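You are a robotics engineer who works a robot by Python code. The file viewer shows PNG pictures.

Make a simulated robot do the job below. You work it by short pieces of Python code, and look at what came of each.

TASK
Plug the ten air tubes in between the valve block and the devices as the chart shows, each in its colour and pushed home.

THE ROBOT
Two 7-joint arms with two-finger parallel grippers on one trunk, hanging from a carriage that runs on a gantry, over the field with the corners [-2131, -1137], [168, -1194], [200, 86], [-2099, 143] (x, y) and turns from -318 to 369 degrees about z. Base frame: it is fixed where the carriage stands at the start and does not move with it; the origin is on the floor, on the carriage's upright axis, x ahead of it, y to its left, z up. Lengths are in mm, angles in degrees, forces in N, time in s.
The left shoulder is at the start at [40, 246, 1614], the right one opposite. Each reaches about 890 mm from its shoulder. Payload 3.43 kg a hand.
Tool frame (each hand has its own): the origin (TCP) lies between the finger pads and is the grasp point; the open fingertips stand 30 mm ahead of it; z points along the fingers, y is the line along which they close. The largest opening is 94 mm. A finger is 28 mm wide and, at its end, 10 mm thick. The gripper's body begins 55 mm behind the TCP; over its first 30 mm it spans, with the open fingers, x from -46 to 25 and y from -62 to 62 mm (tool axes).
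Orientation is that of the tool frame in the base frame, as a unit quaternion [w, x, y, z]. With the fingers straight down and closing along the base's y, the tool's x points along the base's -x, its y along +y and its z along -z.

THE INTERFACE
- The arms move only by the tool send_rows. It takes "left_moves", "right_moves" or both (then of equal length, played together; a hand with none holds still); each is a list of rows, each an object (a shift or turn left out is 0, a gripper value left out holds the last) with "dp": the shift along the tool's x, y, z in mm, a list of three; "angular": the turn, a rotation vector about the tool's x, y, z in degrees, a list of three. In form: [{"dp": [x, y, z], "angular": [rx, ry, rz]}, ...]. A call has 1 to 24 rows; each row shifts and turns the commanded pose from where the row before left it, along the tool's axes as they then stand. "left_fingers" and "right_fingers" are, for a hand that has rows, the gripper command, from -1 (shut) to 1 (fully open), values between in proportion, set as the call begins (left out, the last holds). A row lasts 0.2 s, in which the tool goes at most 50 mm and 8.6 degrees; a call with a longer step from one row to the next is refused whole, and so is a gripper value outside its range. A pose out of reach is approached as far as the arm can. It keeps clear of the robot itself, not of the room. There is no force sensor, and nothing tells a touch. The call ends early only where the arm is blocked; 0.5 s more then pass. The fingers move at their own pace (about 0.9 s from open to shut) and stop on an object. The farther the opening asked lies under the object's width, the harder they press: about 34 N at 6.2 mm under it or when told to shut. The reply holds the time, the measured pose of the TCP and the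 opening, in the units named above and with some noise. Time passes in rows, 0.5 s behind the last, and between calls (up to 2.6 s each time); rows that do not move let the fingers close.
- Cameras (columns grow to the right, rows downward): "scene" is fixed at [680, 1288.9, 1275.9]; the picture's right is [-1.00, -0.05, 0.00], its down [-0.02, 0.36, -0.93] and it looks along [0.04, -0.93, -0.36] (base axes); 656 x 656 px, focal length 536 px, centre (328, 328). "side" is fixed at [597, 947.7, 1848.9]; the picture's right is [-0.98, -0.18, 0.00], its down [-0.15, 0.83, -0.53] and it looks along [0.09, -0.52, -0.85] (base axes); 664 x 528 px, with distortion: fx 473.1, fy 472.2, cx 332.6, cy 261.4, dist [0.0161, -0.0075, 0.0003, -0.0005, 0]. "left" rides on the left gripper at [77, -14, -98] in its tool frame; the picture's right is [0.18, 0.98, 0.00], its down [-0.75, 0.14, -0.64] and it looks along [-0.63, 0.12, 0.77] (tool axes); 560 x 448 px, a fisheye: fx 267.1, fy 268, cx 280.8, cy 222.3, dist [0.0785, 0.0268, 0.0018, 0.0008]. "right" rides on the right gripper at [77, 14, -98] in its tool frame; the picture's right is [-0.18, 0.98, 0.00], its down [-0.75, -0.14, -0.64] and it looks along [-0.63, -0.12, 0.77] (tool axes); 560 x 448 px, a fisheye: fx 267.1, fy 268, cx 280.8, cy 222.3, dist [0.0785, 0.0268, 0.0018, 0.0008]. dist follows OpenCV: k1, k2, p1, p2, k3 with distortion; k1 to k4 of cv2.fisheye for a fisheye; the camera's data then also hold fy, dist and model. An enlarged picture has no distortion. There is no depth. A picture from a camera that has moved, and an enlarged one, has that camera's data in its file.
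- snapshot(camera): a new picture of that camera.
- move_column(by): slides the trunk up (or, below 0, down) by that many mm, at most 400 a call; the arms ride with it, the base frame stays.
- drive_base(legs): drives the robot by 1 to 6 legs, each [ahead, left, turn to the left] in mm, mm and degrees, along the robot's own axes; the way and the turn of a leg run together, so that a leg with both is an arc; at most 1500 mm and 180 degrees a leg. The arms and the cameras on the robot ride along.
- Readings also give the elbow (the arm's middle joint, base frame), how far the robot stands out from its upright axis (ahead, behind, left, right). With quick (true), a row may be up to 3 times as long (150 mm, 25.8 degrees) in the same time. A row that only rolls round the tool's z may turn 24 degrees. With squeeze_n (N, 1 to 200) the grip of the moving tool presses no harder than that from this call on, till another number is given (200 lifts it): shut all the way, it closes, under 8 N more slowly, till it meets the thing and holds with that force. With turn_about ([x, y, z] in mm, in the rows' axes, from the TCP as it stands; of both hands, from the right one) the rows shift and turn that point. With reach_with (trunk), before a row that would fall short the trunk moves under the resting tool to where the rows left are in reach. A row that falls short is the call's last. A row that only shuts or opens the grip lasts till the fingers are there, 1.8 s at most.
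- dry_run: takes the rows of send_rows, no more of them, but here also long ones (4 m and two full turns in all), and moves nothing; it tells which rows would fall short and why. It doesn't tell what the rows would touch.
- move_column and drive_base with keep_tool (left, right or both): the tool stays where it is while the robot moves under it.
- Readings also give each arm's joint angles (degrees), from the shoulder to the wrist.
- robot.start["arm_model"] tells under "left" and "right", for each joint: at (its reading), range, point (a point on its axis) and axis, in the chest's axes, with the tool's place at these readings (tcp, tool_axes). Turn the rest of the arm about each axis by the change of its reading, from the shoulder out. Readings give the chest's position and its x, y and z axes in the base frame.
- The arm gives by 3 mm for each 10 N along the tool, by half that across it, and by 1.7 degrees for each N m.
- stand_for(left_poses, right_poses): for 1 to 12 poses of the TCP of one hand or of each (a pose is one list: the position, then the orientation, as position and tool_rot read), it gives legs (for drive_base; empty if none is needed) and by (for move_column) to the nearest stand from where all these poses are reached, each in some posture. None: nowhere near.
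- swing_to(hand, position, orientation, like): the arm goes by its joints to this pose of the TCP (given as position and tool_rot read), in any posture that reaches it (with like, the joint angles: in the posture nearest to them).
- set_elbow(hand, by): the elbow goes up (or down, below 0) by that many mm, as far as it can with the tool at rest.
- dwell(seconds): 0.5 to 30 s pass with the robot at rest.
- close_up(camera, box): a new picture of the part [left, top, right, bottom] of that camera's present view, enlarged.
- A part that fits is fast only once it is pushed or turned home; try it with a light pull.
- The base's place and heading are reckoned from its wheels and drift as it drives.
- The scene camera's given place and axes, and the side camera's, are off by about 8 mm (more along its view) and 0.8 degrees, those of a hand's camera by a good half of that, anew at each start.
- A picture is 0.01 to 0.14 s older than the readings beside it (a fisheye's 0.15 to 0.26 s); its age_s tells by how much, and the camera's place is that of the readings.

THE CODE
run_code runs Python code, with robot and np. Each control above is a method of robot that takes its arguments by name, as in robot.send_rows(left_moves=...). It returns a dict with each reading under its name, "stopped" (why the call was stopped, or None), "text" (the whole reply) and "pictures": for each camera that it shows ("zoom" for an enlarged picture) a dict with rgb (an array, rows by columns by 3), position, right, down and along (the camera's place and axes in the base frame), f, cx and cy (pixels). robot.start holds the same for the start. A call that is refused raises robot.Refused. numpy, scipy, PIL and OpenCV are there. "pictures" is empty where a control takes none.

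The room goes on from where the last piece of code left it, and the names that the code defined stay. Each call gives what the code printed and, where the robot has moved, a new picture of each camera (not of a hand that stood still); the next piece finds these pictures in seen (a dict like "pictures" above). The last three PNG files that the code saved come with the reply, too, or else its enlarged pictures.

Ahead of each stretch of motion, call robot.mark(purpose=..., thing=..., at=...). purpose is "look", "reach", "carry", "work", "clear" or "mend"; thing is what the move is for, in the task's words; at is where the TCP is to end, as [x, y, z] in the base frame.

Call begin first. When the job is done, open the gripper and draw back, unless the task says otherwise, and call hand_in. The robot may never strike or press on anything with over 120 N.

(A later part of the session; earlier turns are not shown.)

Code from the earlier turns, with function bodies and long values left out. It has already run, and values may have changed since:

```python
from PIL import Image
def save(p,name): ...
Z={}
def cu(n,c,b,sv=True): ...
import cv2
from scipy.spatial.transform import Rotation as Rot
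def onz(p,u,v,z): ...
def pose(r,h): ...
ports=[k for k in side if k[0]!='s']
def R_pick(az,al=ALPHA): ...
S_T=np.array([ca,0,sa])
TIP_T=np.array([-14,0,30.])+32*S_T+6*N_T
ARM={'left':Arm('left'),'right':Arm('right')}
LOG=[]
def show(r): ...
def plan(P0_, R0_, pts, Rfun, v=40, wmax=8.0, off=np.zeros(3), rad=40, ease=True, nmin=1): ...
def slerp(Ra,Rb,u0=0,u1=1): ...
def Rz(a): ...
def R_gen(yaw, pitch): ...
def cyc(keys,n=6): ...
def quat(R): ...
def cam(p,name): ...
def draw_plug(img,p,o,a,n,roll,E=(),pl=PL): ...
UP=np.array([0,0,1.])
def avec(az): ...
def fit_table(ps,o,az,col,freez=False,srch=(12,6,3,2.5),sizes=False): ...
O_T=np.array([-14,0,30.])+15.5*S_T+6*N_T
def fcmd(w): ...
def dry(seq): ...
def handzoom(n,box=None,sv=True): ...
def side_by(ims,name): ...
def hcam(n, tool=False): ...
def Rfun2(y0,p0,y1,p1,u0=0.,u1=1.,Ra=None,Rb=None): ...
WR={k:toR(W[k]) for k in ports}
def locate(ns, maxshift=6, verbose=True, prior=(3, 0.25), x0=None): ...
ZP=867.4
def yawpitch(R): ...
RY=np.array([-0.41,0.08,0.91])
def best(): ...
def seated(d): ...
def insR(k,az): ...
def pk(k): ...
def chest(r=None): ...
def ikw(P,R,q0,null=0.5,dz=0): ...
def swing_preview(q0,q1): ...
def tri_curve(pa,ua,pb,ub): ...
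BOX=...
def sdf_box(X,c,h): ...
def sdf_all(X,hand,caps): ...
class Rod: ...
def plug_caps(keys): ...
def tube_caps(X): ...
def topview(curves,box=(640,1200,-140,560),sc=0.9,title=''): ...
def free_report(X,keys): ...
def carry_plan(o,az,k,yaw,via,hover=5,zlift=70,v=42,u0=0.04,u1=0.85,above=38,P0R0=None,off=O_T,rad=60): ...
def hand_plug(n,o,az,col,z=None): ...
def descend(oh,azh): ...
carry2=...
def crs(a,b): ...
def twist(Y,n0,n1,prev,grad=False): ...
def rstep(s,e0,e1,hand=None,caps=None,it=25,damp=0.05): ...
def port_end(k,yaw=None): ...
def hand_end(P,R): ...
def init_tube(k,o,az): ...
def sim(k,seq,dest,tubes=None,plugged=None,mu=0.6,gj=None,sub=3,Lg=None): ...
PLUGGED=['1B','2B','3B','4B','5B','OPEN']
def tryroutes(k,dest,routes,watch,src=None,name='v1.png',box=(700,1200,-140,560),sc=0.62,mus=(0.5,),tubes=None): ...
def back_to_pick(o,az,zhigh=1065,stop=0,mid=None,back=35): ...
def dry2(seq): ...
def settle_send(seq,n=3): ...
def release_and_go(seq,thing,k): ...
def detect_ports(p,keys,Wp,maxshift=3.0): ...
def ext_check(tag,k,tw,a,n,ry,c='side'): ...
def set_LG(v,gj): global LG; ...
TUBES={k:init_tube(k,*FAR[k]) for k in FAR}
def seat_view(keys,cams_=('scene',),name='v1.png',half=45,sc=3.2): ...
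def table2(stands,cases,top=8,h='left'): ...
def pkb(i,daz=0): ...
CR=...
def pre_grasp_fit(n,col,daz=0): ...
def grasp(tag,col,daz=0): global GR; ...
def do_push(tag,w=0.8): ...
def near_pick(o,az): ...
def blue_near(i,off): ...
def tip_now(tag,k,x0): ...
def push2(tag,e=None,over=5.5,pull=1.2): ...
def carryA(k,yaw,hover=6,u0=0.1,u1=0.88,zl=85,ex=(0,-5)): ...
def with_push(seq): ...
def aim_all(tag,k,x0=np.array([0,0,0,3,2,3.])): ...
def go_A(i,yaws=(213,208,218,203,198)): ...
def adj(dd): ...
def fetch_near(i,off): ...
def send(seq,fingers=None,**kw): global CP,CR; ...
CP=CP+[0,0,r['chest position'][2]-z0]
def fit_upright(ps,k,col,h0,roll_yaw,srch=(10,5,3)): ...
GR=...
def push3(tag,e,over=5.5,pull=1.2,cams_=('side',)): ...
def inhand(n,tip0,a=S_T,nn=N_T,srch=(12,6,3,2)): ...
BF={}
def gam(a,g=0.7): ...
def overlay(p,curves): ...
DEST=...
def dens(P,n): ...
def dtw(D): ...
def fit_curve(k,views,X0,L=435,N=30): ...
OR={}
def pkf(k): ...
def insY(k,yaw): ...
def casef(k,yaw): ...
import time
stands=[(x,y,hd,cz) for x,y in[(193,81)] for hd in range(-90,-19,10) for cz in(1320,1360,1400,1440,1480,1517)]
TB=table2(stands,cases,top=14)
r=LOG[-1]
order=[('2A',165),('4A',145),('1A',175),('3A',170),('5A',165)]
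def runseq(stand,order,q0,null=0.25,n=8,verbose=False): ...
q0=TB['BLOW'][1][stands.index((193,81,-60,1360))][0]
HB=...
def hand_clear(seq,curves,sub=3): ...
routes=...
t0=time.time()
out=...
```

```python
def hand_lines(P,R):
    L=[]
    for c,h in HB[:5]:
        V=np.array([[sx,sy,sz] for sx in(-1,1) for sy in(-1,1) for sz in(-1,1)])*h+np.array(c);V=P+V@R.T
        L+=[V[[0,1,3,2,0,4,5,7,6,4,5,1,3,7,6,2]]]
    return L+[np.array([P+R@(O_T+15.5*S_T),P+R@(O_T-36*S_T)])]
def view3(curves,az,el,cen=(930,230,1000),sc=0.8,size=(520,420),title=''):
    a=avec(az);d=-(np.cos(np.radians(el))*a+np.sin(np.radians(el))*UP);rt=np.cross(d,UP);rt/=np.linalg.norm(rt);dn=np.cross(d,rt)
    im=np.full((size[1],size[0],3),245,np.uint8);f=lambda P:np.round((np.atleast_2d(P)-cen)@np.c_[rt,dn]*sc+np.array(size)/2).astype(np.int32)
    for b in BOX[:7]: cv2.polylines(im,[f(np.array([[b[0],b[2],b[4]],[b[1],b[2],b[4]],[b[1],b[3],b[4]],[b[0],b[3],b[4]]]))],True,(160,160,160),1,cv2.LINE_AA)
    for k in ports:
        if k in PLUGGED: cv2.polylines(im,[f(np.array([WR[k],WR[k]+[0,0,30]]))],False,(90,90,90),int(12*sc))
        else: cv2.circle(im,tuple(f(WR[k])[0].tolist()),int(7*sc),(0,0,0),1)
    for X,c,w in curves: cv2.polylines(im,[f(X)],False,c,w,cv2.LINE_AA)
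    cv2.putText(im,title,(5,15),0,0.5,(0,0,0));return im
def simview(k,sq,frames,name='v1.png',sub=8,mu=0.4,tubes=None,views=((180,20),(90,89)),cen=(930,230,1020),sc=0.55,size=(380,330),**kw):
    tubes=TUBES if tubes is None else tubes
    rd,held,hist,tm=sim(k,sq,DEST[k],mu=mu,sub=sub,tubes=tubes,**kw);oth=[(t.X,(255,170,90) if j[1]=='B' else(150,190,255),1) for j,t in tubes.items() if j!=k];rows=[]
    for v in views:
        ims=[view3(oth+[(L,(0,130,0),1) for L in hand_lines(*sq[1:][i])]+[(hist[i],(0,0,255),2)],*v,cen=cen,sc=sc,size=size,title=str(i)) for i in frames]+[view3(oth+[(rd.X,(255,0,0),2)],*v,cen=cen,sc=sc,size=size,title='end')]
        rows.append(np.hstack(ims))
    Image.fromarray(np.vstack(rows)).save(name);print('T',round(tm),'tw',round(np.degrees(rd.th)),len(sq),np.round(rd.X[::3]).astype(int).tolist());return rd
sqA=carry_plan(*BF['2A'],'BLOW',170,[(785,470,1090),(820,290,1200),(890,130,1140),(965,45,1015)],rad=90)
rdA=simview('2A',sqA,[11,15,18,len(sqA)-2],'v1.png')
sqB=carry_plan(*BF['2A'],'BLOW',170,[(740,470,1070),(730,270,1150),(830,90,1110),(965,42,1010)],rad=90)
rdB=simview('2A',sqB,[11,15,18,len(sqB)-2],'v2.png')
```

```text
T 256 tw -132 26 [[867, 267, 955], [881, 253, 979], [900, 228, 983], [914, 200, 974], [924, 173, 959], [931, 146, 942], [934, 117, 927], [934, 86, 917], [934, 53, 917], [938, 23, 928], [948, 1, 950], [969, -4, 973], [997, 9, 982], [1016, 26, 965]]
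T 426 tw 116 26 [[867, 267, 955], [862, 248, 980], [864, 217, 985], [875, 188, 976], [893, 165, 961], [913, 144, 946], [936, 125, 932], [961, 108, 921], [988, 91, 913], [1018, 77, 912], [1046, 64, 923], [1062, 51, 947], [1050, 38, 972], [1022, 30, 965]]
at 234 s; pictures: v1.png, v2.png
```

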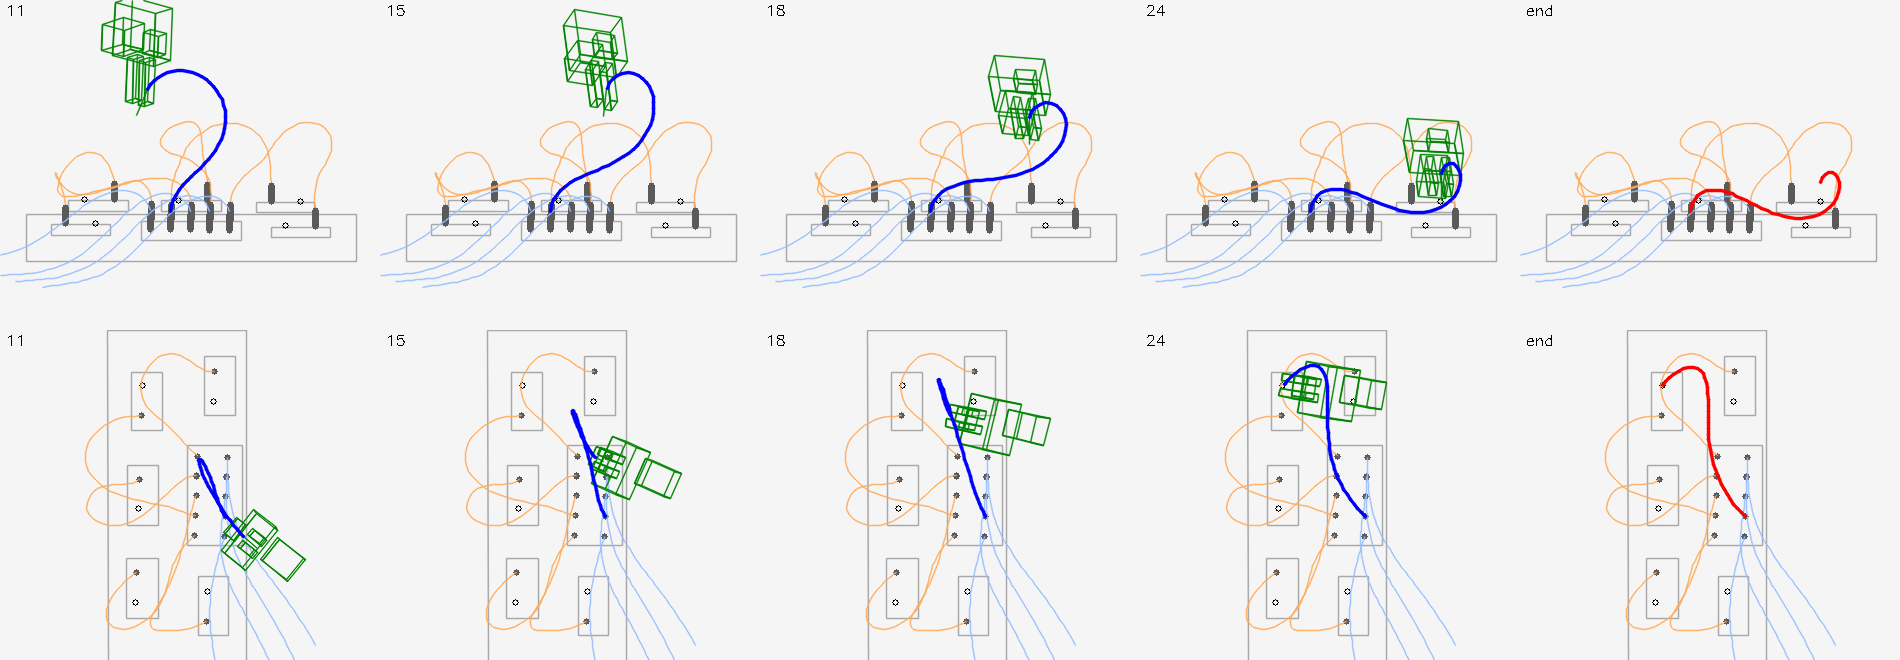

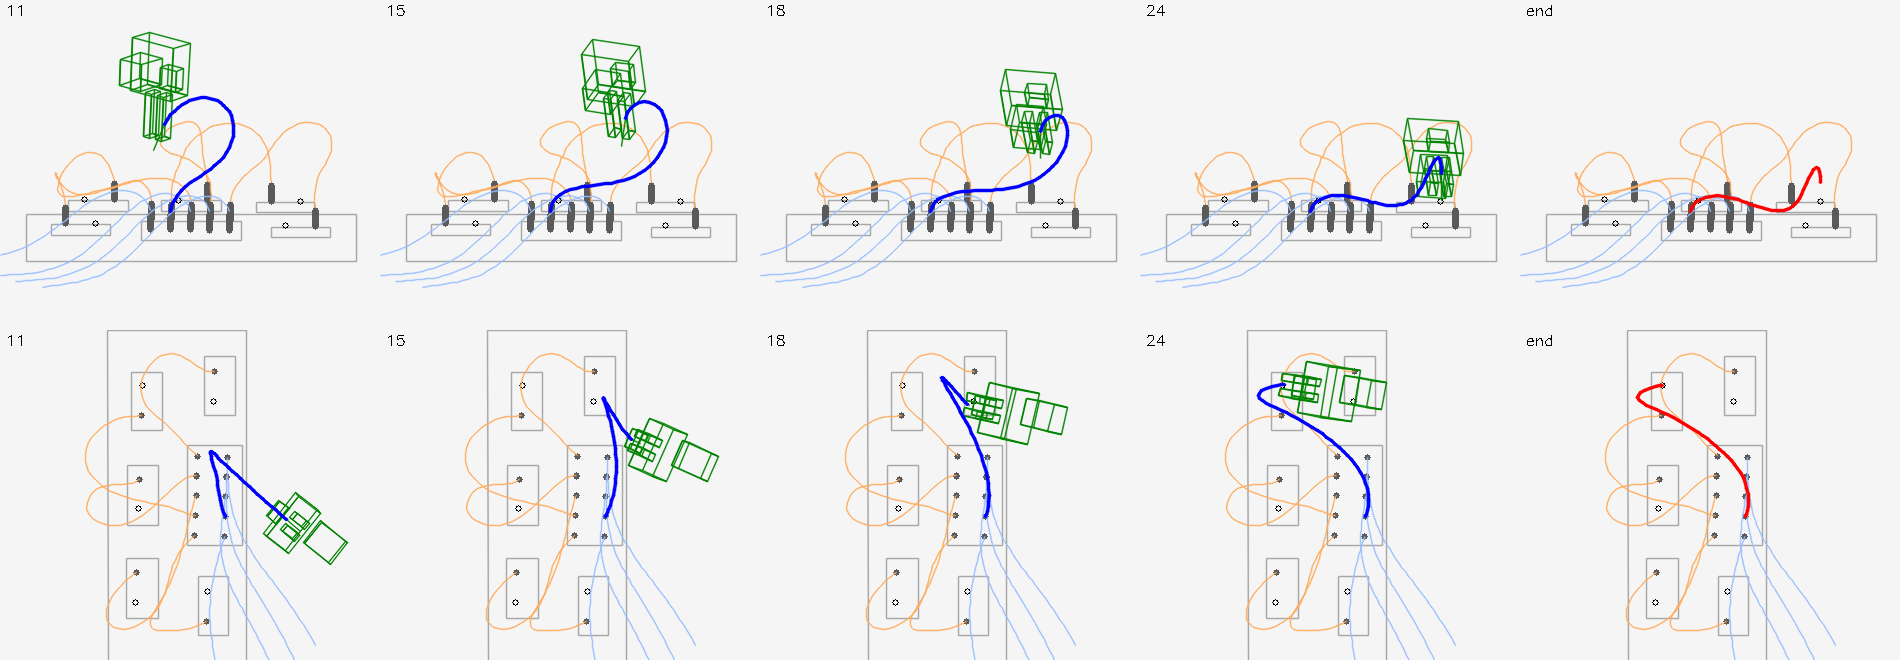

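```python
TO={k:TUBES[k] for k in OR}
sq4=carry_plan(*BF['4A'],'LOCK',130,[(790,470,1080),(920,360,1090),(990,295,990)],rad=90,above=25)
rd4=simview('4A',sq4,[8,11,14,len(sq4)-2],'v1.png',tubes={**TO,'4A':TUBES['4A']});print(hand_clear(sq4,OR))
sq1=carry_plan(*BF['1A'],'SHUT',160,[(900,600,1020),(1000,470,1060)],rad=80)
rd1=simview('1A',sq1,[6,9,12,len(sq1)-2],'v2.png',tubes={**TO,'1A':TUBES['1A']},cen=(930,400,1020));print(hand_clear(sq1,OR))
sq3=carry_plan(*BF['3A'],'DOWN',170,[(790,520,1020),(870,420,1020)],rad=80)
rd3=simview('3A',sq3,[6,9,12,len(sq3)-2],'v3.png',tubes={**TO,'3A':TUBES['3A']},cen=(900,350,1020));print(hand_clear(sq3,OR))
```

```text
T 361 tw -45 18 [[865, 195, 955], [878, 187, 983], [902, 172, 997], [929, 155, 1001], [958, 139, 999], [988, 126, 998], [1020, 122, 1002], [1050, 129, 1011], [1072, 149, 1022], [1080, 179, 1031], [1072, 211, 1031], [1055, 235, 1019], [1037, 249, 996], [1026, 253, 966]]
{'4B': (0, 14, 'plug', [1012, 263, 1013]), '2B': (7, 14, 'f-', [989, 246, 1012]), '3B': (5, 16, 'body', [934, 281, 993]), '1B': (23, 12, 'plug', [946, 327, 984])}
T 745 tw -44 20 [[868, 303, 955], [883, 300, 983], [912, 294, 995], [944, 287, 995], [975, 281, 989], [1007, 278, 981], [1039, 280, 978], [1069, 292, 981], [1091, 313, 990], [1098, 343, 1002], [1090, 373, 1009], [1070, 398, 1007], [1047, 415, 992], [1031, 423, 965]]
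{'3B': (4, 18, 'body', [962, 475, 995]), '1B': (10, 18, 'f+', [1010, 455, 931])}
T 424 tw -17 19 [[866, 231, 955], [880, 231, 984], [907, 232, 1000], [939, 236, 1006], [970, 246, 1006], [998, 263, 1003], [1018, 288, 1003], [1027, 319, 1005], [1022, 350, 1010], [1004, 377, 1015], [976, 394, 1016], [946, 403, 1009], [918, 405, 993], [901, 403, 965]]
{}
at 234 s; pictures: v1.png, v2.png, v3.png
```

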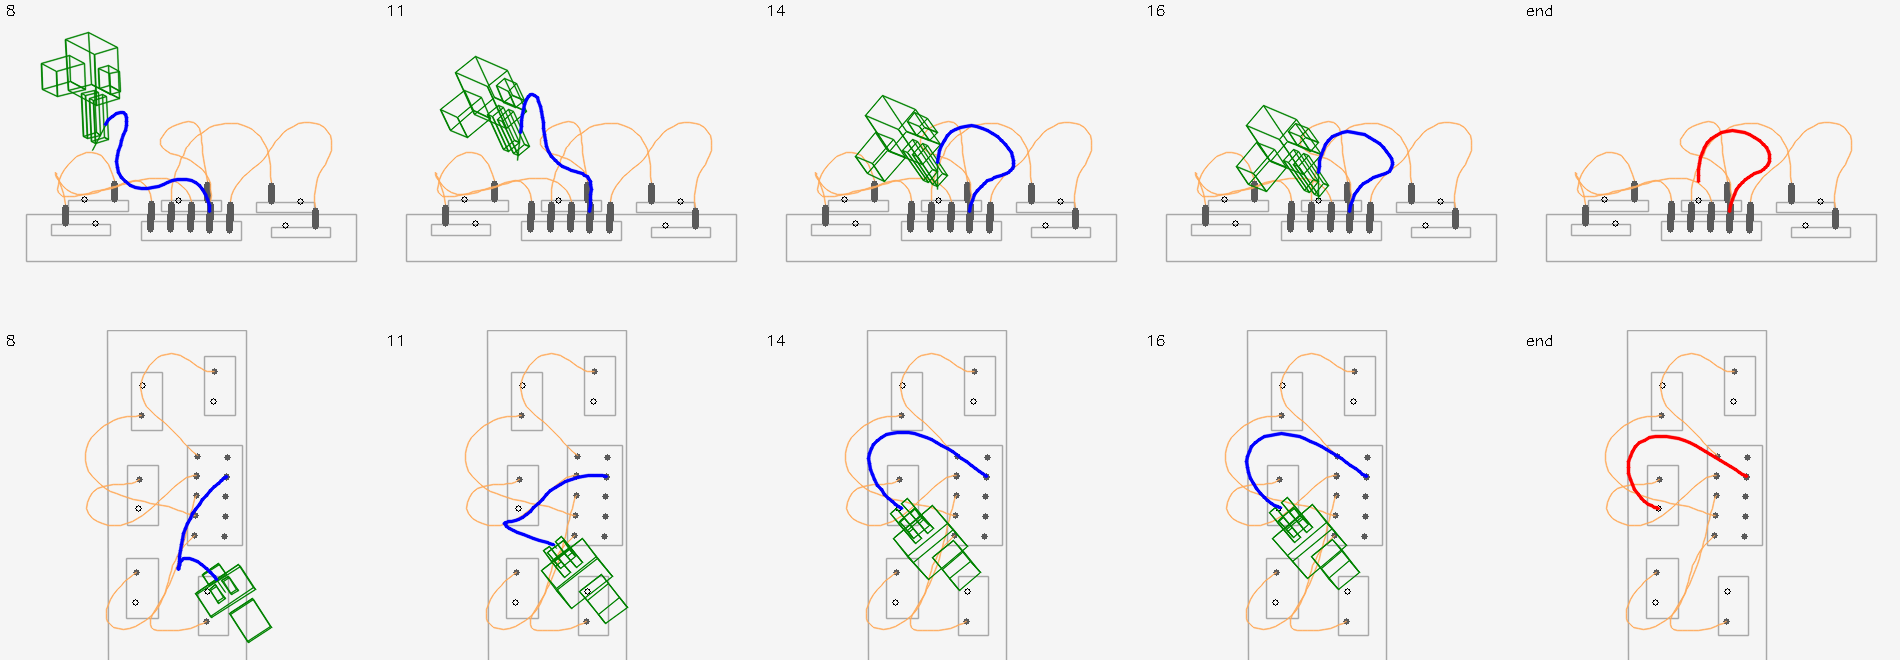

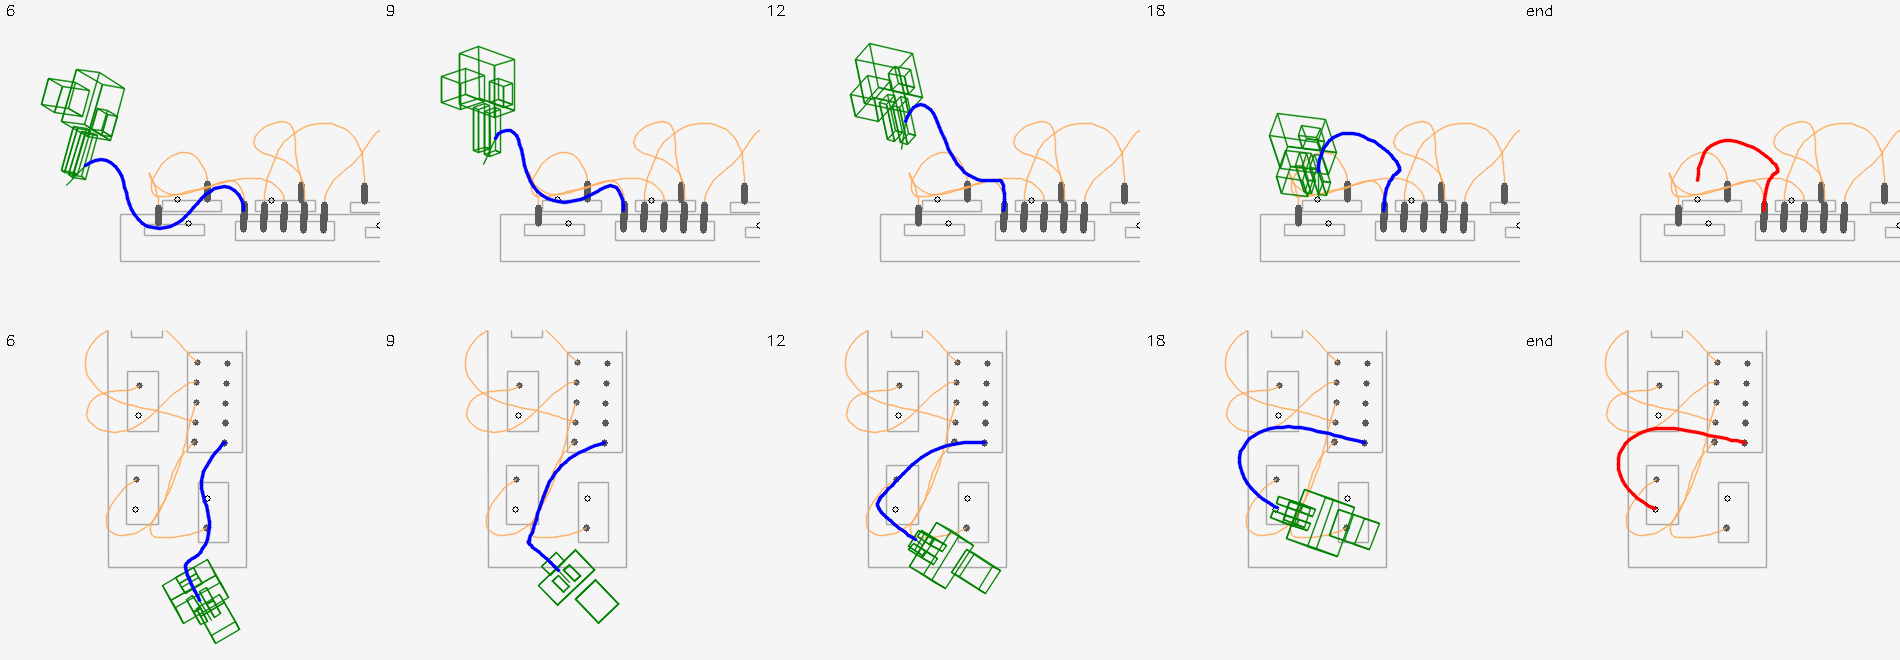

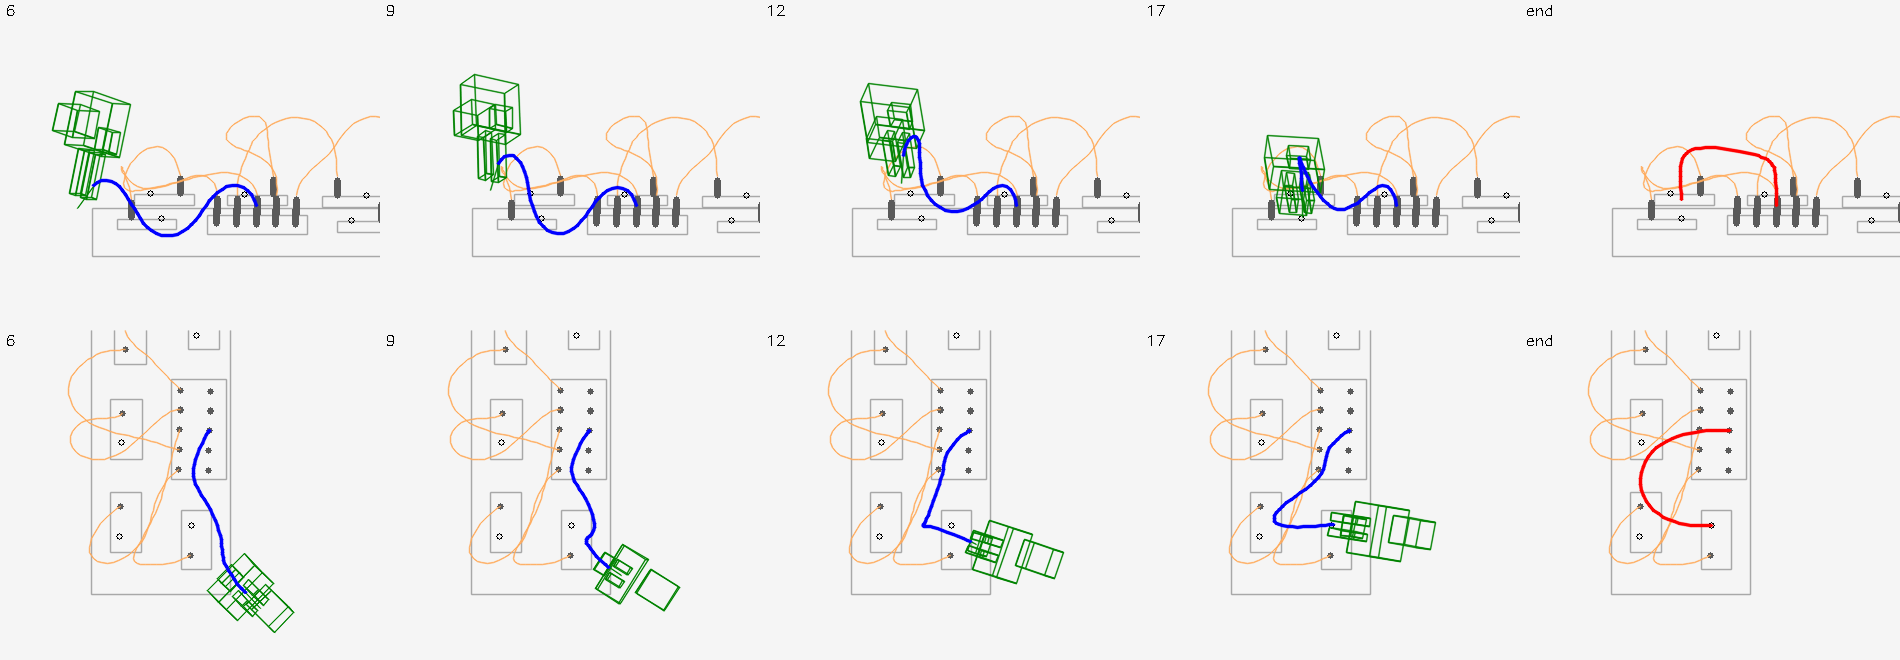

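```python
DZ=-162
o,az=BF['2A'];R2=R_pick(az);Ph=o+[-2,-2,45-DZ]-R2@O_T
y0,p0=yawpitch(CR);O0=CP+CR@O_T;Ob=O0-CR[:,2]*40
seqR=plan(CP,CR,[Ob,np.array([805,150,1050.])],Rfun2(y0,p0,y0,p0+22,0.35,1,Ra=CR),off=O_T,v=44,rad=45);dry(seqR)
q=np.array(LOG[-1]['left_joint angles'])
for P,R in seqR: q,e,m=ikw(P,R,q,null=0.1)
print(np.round(q),e,m)
q1,e,m=ikw(Ph,R2,[-12,88,-81,65,-50,2,62],null=0.1);print(np.round(q1),e,m,Ph)
swing_preview(q,q1)
print(robot.stand_for(left_poses=[[*(o-R2@O_T).tolist(),*quat(R2)]])['text'][:300])
```

```text
5 every row is in reach
[  28.   95.  -66.  113.  -60.  -21. -148.] 2.1448348641812955e-13 23.65287331828266
[-13.  93. -82.  71. -48.   2.  64.] 1.9909507535666258e-13 36.12715216096701 [ 780.5  634.5 1097.2]
tip [ 805.  150. 1050.] cam [ 719.   47. 1183.] elbow [ 726.  328. 1522.]
tip [ 802.  197. 1028.] cam [ 763.   64. 1155.] elbow [ 727.  328. 1519.]
tip [ 798.  246. 1010.] cam [ 809.  102. 1130.] elbow [ 727.  327. 1516.]
tip [793. 298. 998.] cam [ 851.  160. 1112.] elbow [ 727.  328. 1514.]
tip [789. 352. 991.] cam [ 881.  233. 1105.] elbow [ 726.  328. 1511.]
tip [784. 406. 990.] cam [ 896.  315. 1111.] elbow [ 726.  329. 1509.]
tip [779. 460. 995.] cam [ 894.  395. 1130.] elbow [ 725.  330. 1507.]
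tip [ 776.  514. 1006.] cam [ 876.  466. 1159.] elbow [ 725.  331. 1504.]
tip [ 773.  567. 1023.] cam [ 847.  524. 1191.] elbow [ 724.  332. 1502.]
tip [ 772.  618. 1046.] cam [ 812.  565. 1223.] elbow [ 723.  334. 1501.]
tip [ 773.  666. 1075.] cam [ 777.  591. 1248.] elbow [ 722.  336. 1499.]
legs: []
by: -300.0
at 234 s; pictures: scene, side
```

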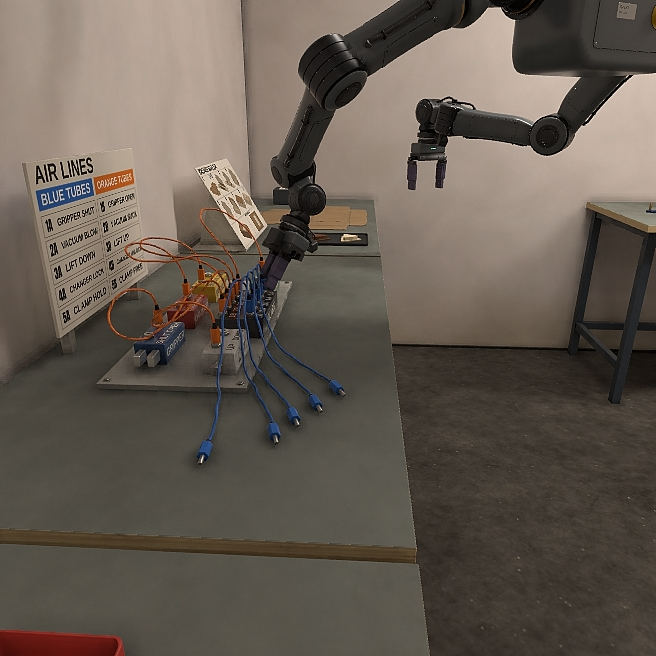

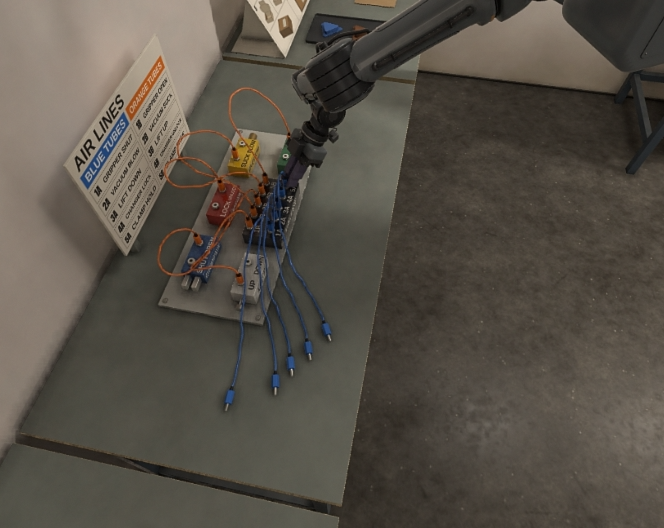

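```python
robot.mark(purpose='clear',thing='plug in 5A',at=seqR[-1][0].tolist())
r=send([(CP,CR)],fcmd(25));r=send(seqR)
robot.mark(purpose='reach',thing='free plug of the blue tube from 2A',at=(o-R2@O_T).tolist())
r=robot.swing_to(hand='left',position=Ph.tolist(),orientation=quat(R2),like=q1.tolist());show(r);print(r['stopped'])
p,R=pose(r,'left');print(p-Ph,np.degrees(Rot.from_matrix(R@R2.T).as_rotvec()))
if not r['stopped'] and np.linalg.norm(p-Ph)<8:
    c0=r['chest position'][2];CP,CR=Ph.copy(),R2.copy()
    r=robot.move_column(by=DZ);show(r);p2,R=pose(r,'left');print(p2-p,r['chest position'][2]-c0);CP=CP+[0,0,DZ];print(p2-CP)
```

```text
t 235.0 stopped None pos [845.6, 141.9, 947.6] q [0.279, -0.36, 0.883, 0.111] w 24.5 J [7.6, 63.4, -43.5, 81.6, -62.7, -55.4, -162.0] chest [192.3, 81.2, 1514.5]
   err [1.8 0.4 0.7] [-0.23, -0.16, 0.27]
t 236.4 stopped None pos [800.0, 143.9, 1090.3] q [0.108, -0.374, 0.92, 0.042] w 24.5 J [-1.2, 97.8, -39.8, 113.8, -56.4, -19.2, -145.7] chest [193.6, 81.9, 1515.0]
   err [1.5 0.2 2.1] [0.07, -0.36, 0.22]
t 241.0 stopped None pos [779.6, 635.6, 1097.2] q [-0.363, 0.547, 0.699, 0.284] w 24.5 J [-15.0, 93.0, -80.1, 71.0, -47.3, 2.2, 64.8] chest [193.7, 81.9, 1515.0]
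None
[-0.9  1.1 -0. ] [-0.1 -0.   0. ]
t 243.6 stopped None pos [781.7, 634.1, 935.4] q [-0.363, 0.547, 0.698, 0.284] w 24.5 J [-11.8, 92.8, -82.9, 70.7, -47.7, 2.1, 64.3] chest [193.0, 80.7, 1353.9]
[   2.1   -1.5 -161.8] -161.0999999999999
[ 1.2 -0.4  0.2]
at 244 s; pictures: scene, right, left, side
```

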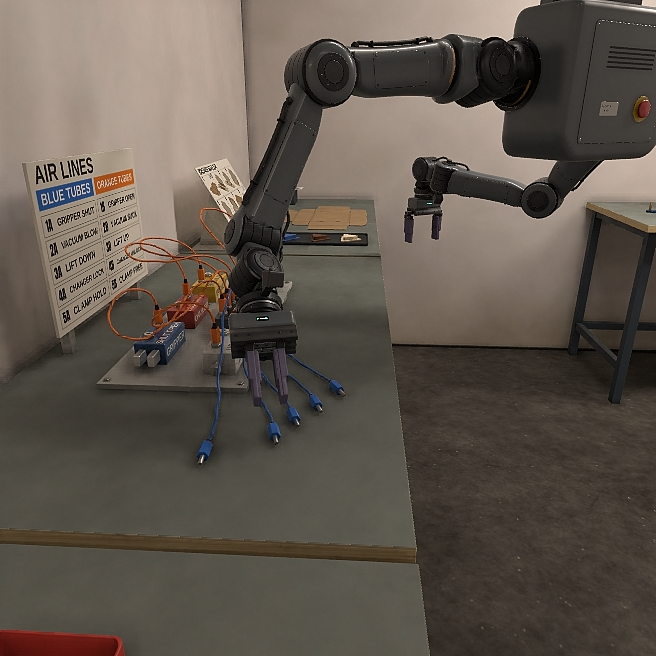

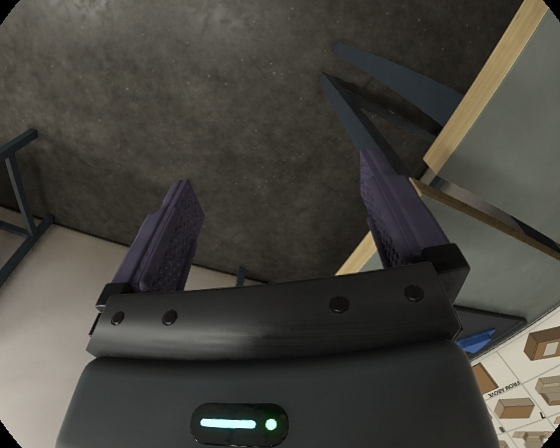

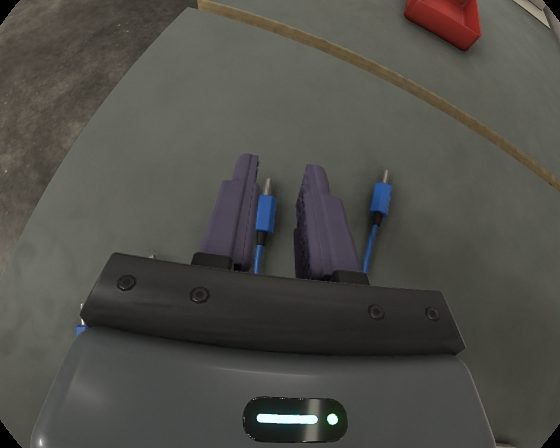

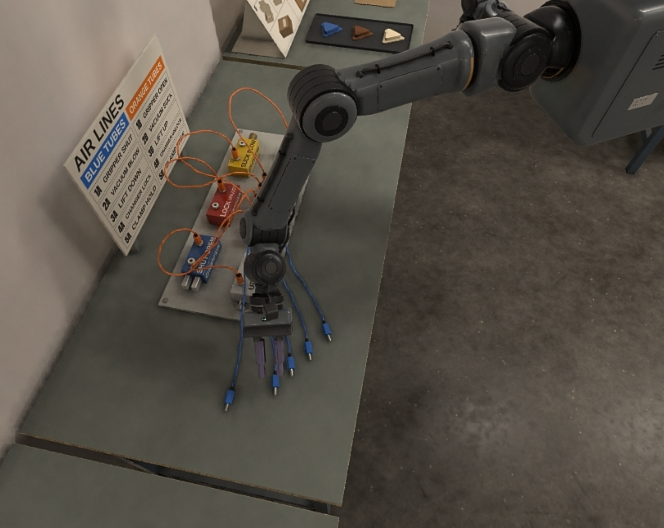

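```python
handzoom('H2a',[215,150,325,260],False)
o,az=BF['2A'];oh,azh,im=hand_plug('H2a',o+[-3,-2,0],az,'b');print(oh-o,azh-az)
Image.fromarray(im).save('v1.png')
c,Rb=chest()
for k in BF:
    R=R_pick(BF[k][1]);P=BF[k][0]-R@O_T;q,e,m=ikw(P,R,LOG[-1]['left_joint angles'],null=0.1);pts=ARM['left'].fk(q[None])[2][0];print(k,np.round(q),round(m),[np.round(c+Rb@pts[i]).tolist() for i in(3,4,5,6)])
```

```text
hand sees [767.49, 666.4, 866.4, 115.07] 0.85 35
[-7.3 -1.3 -1.1] 11.197134885336283
5A [ -4.  89. -74.  83. -67.   0.  84.] 17 [[723.0, 330.0, 1316.0], [804.0, 309.0, 1044.0], [774.0, 366.0, 999.0], [753.0, 405.0, 967.0]]
4A [ -7.  89. -76.  78. -60.  -2.  75.] 24 [[721.0, 333.0, 1314.0], [811.0, 348.0, 1044.0], [786.0, 407.0, 999.0], [770.0, 449.0, 967.0]]
3A [ -8.  86. -78.  67. -57.   1.  67.] 27 [[718.0, 336.0, 1300.0], [831.0, 384.0, 1044.0], [811.0, 445.0, 999.0], [797.0, 488.0, 968.0]]
2A [-12.  84. -80.  60. -50.   2.  61.] 34 [[712.0, 340.0, 1288.0], [833.0, 422.0, 1043.0], [820.0, 485.0, 999.0], [809.0, 529.0, 968.0]]
1A [-11.  73. -81.  31. -43.   6.  41.] 29 [[690.0, 341.0, 1226.0], [867.0, 462.0, 1039.0], [870.0, 529.0, 999.0], [868.0, 574.0, 967.0]]
at 244 s; pictures: v1.png
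```

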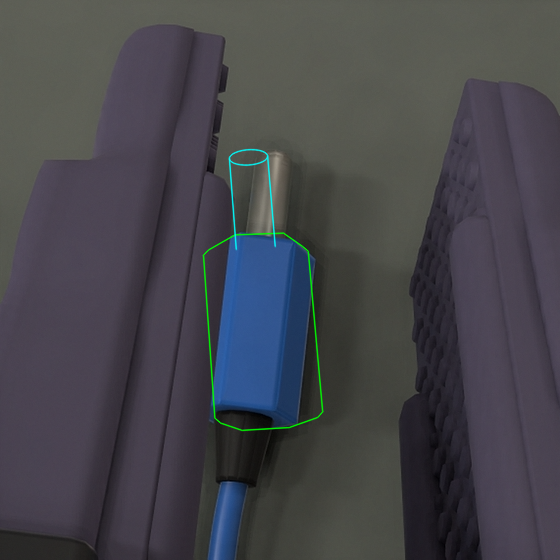

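```python
p=hcam('H2a');t1=onz(p,271,158,ZP-1.0);t2=onz(p,232,482,ZP-1.0);print(t1,t2,np.degrees(np.arctan2(*(t1-t2)[[1,0]])),np.linalg.norm(t1-t2))
x,Es,e=fit_table([p],t1-15.5*avec(az),az,'b',srch=(4,3,2.5));print(x[:4],e,len(Es[0]),x[:3]-o)
im=p['rgb'].copy();draw_plug(im,p,x[:3],avec(x[3]),UP,0);Image.fromarray(im).save('v1.png')
```

```text
[764.5 681.1 866.4] [777.  631.6 866.4] 104.19671052981917 50.980051002693635
[768.7 666.6 866.4 104.1] 0.2107610879162291 53 [-6.2 -1.1 -1.1]
at 244 s; pictures: v1.png
```

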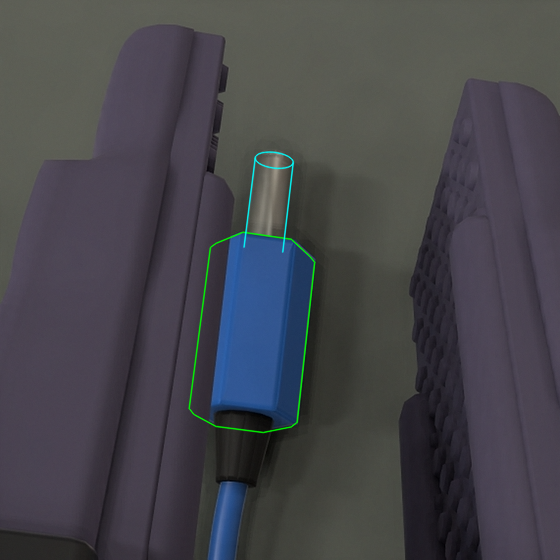

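```python
xz,Es,e=fit_table([p],x[:3],x[3],'b',freez=True,srch=(3,2.5));print(xz[:4],e)
oh=x[:3].copy();oh[2]=ZP-0.6;oh[0]+=0.0
r=descend(oh,x[3]);handzoom('P16a',sv=False);ot=pre_grasp_fit('P16a','b');save(Z['P16a'],'v1.png')
```

```text
[768.6 667.2 864.7 104.3] 0.2315783682953373
t 244.8 stopped None pos [777.2, 635.9, 890.0] q [-0.365, 0.544, 0.701, 0.281] w 24.5 J [-10.8, 84.5, -81.8, 61.2, -49.4, 2.0, 62.5] chest [193.0, 80.7, 1353.8]
   err [0.7 0.4 0.5] [-0.17, 0.14, 0.32]
before grip: s,n,y [-0.49, -0.95, 0.65] yaw -0.4 e 0.23 122
at 245 s; pictures: scene, left, side, v1.png
```

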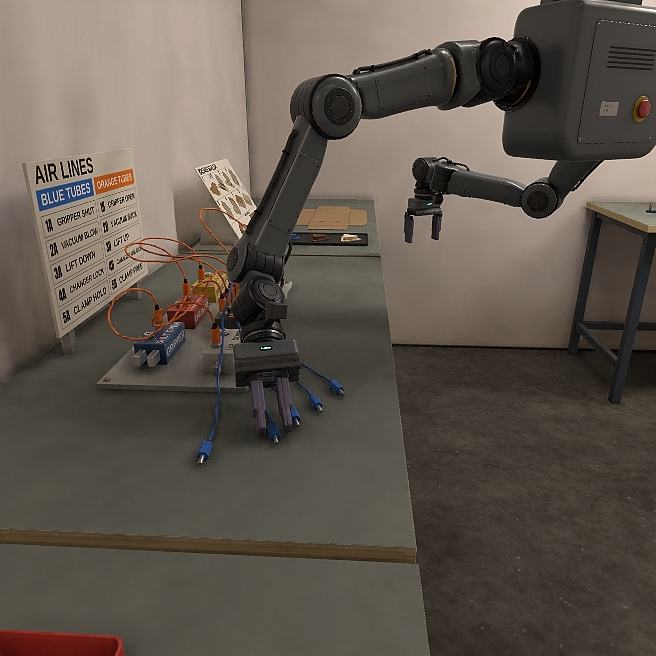

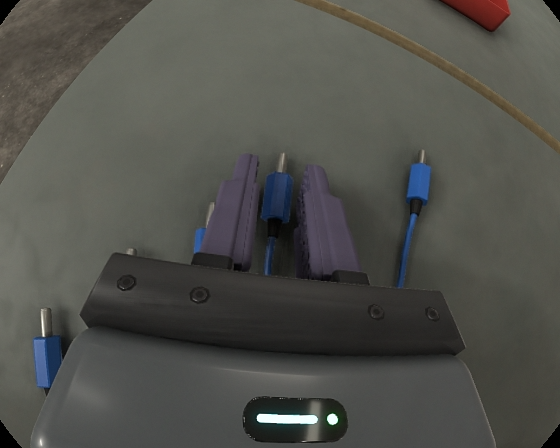

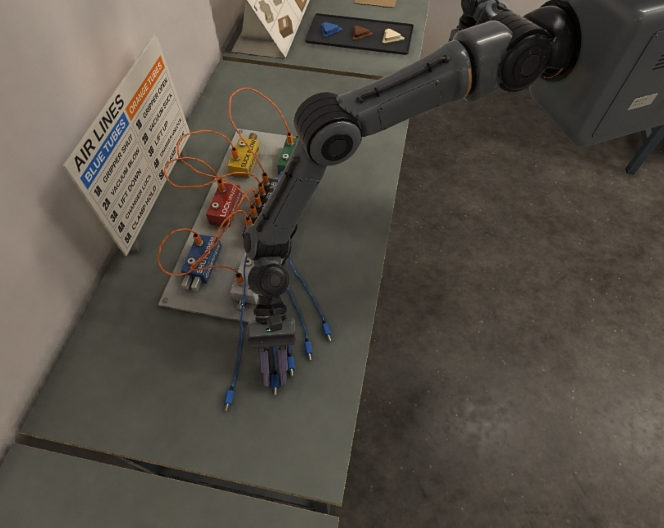

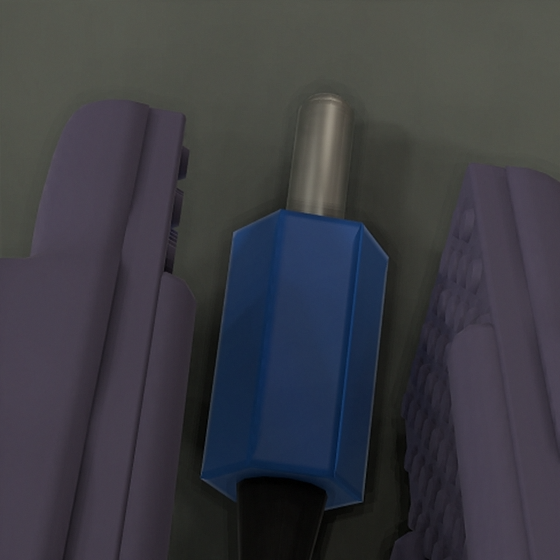

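```python
im=grasp('P16','b');GR['tip']=GR['tip']-0.8*RY;print(GR);Image.fromarray(im).save('v1.png')
SH=np.array([4.5,1.0,1.5])
viaA=[(785,470,1090),(820,290,1195),(890,130,1140),(965,45,1015)]
sq=carry2('BLOW',170,viaA,hover=7,rad=90);print(len(sq));dry2(with_push(sq))
for i,(P,R) in enumerate(sq): print(i,np.round(P+R@O_T),np.round(yawpitch(R)),round(np.linalg.norm(hand_end(P,R)[0]-port_end('2A')[0])))
```

```text
before grip: s,n,y [-0.49, -0.95, 0.65] yaw -0.4 e 0.23 122
t 246.0 stopped None pos [777.2, 635.9, 890.1] q [-0.365, 0.544, 0.701, 0.281] w 14.8 J [-10.8, 84.6, -81.8, 61.3, -49.4, 2.0, 62.5] chest [193.0, 80.8, 1353.8]
   err [0.7 0.4 0.6] [-0.17, 0.14, 0.32]
stem in hand [7.79, -0.66, 51.65] moved [-0.05, -0.21] 0.35 38 score 19
{'tip': array([ 8.1, -0.7, 50.9]), 'a': array([ 0.6, -0. ,  0.8]), 'n': array([ 0.8, -0. , -0.6]), 'col': 'b', 'w': 14.8}
25
15 every row is in reach
0 [769. 663. 887.] [104.  55.] 378
1 [770. 652. 924.] [106.  52.] 362
2 [772. 627. 955.] [109.  48.] 337
3 [774. 598. 983.] [113.  43.] 311
4 [ 777.  567. 1010.] [116.  38.] 286
5 [ 780.  535. 1036.] [120.  33.] 266
6 [ 783.  503. 1062.] [124.  29.] 251
7 [ 787.  469. 1086.] [127.  24.] 240
8 [ 793.  434. 1110.] [131.  19.] 235
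9 [ 799.  398. 1131.] [134.  14.] 235
10 [ 806.  362. 1152.] [138.   9.] 241
11 [ 815.  324. 1169.] [142.   4.] 249
12 [ 827.  283. 1177.] [145.  -1.] 253
13 [ 842.  243. 1175.] [149.  -6.] 254
14 [ 858.  205. 1164.] [153. -11.] 252
15 [ 874.  170. 1149.] [156. -16.] 251
16 [ 892.  138. 1129.] [160. -21.] 250
17 [ 910.  111. 1104.] [163. -26.] 248
18 [ 928.   88. 1076.] [167. -30.] 247
19 [ 946.   69. 1047.] [170. -35.] 250
20 [ 967.   50. 1018.] [170. -35.] 259
21 [994.  36. 992.] [170. -35.] 274
22 [1014.   29.  959.] [170. -35.] 283
23 [1014.   29.  943.] [170. -35.] 281
24 [1014.   29.  939.] [170. -35.] 281
at 246 s; pictures: scene, left, side, v1.png
```

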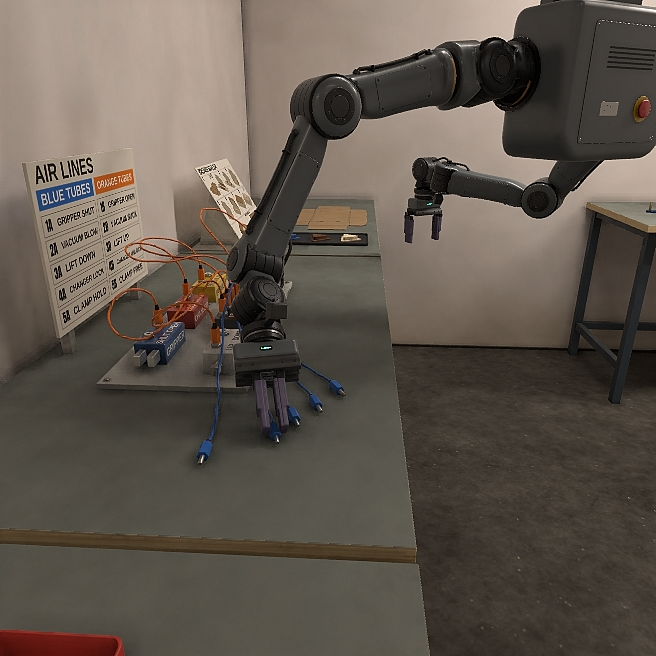

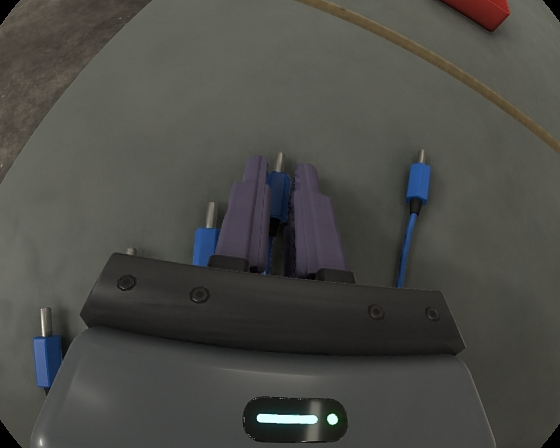

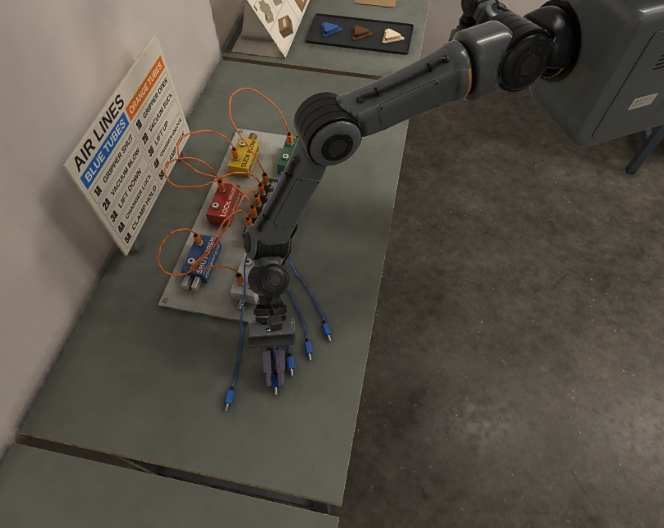

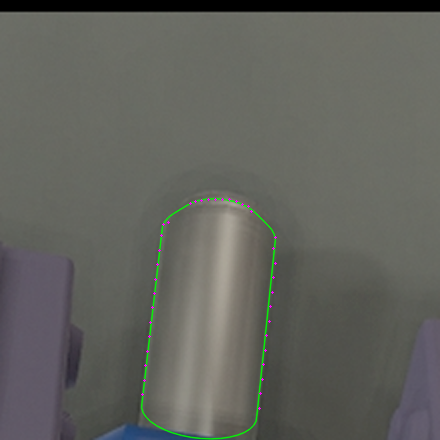

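```python
q=np.array(LOG[-1]['left_joint angles']);ms=[]
for P,R in sq: q,e,m=ikw(P,R,q,null=0.15);ms.append((np.round(q).astype(int).tolist(),round(m)))
print(ms[::3])
if min(m for _,m in ms)>2:
    robot.mark(purpose='carry',thing='blue plug from 2A to VACUUM BLOW',at=sq[-1][0].tolist())
    r=settle_send(sq[:19],2)
    cu('c1','side',[170,40,380,260],False);cu('c2','scene',[130,130,330,330],False);side_by([gam(Z['c1']['rgb']),gam(Z['c2']['rgb'])],'v1.png')
```

```text
[([-12, 88, -81, 66, -49, 1, 64], 35), ([-9, 111, -84, 87, -41, 15, 71], 36), ([6, 129, -84, 99, -45, 27, 76], 18), ([25, 140, -74, 106, -59, 33, 84], 7), ([40, 140, -60, 114, -66, 30, 106], 7), ([46, 128, -55, 120, -62, 10, 132], 19), ([50, 110, -63, 118, -58, -20, 147], 25), ([49, 92, -69, 100, -49, -31, 142], 30), ([26, 86, -51, 91, -41, -31, 136], 36)]
t 250.4 stopped None pos [908.9, 92.5, 1113.2] q [0.262, 0.113, 0.958, -0.031] w 14.8 J [39.1, 112.2, -55.9, 118.8, -53.7, -18.6, 149.0] chest [193.0, 81.0, 1354.1]
   err [ 0.8 -0.3  3. ] [-0.04, -0.11, -0.14]
at 250 s; pictures: scene, left, side, v1.png
```

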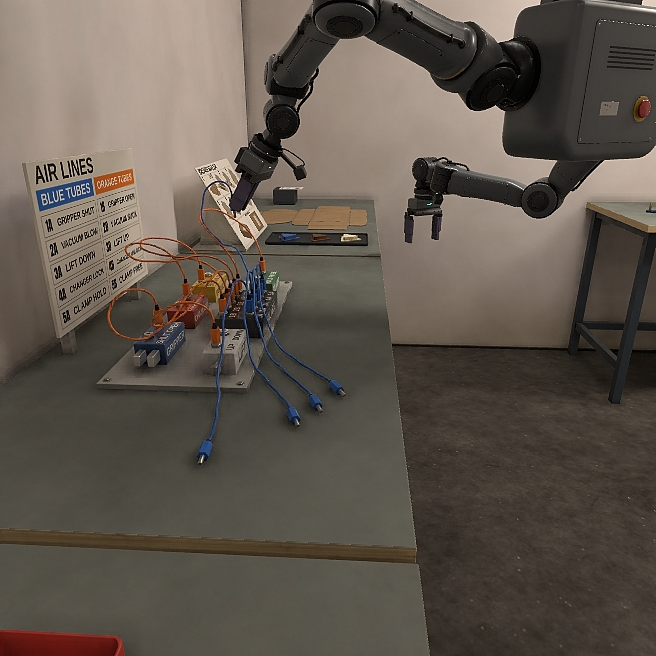

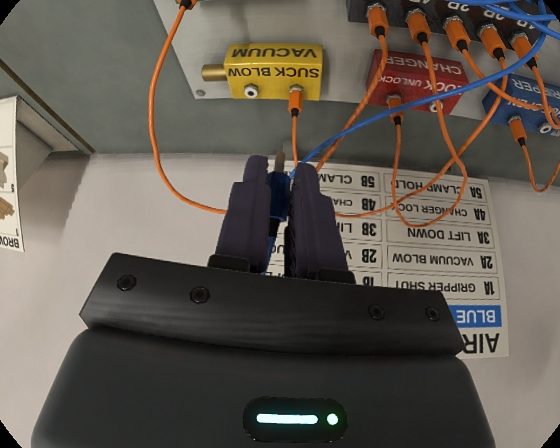

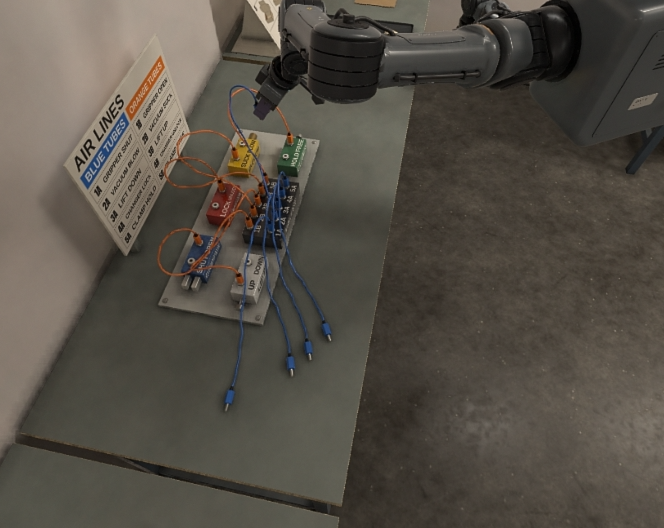

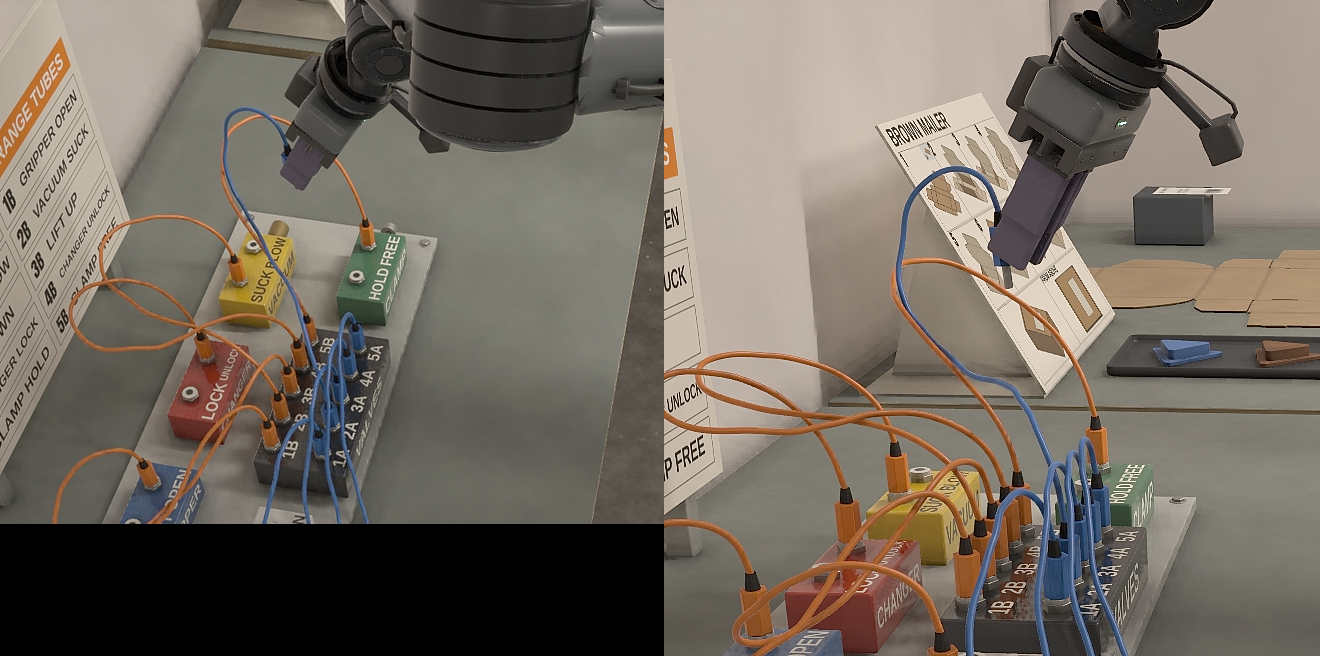

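```python
handzoom('W1',[130,0,560,344],False)
pH=hcam('W1');pS,pC=cam(Z['c1'],'side'),cam(Z['c2'],'scene')
Image.fromarray(cv2.resize(overlay(pH,list(OR.values())),None,fx=1.7,fy=1.7)).save('v1.png')
cu('c3','side',[210,70,300,180],False);cu('c4','scene',[185,170,285,290],False);side_by([gam(Z['c3']['rgb']),gam(Z['c4']['rgb'])],'v2.png')
handzoom('W2',[225,55,325,135],False);handzoom('W3',[400,70,560,170],False)
T,det,x=locate(['W2','W3'],8,x0=np.array([0,0,0,4.5,1,2.]));print(T[0]@CP+T[1]-CP)
```

```text
locate [['BLOW'], ['SHUT']] [-0.14, -0.14, 0.02, 3.23, -1.84, 3.45] rms px 0.01
[ 3.3 -1.9  3.8]
at 250 s; pictures: v1.png, v2.png
```

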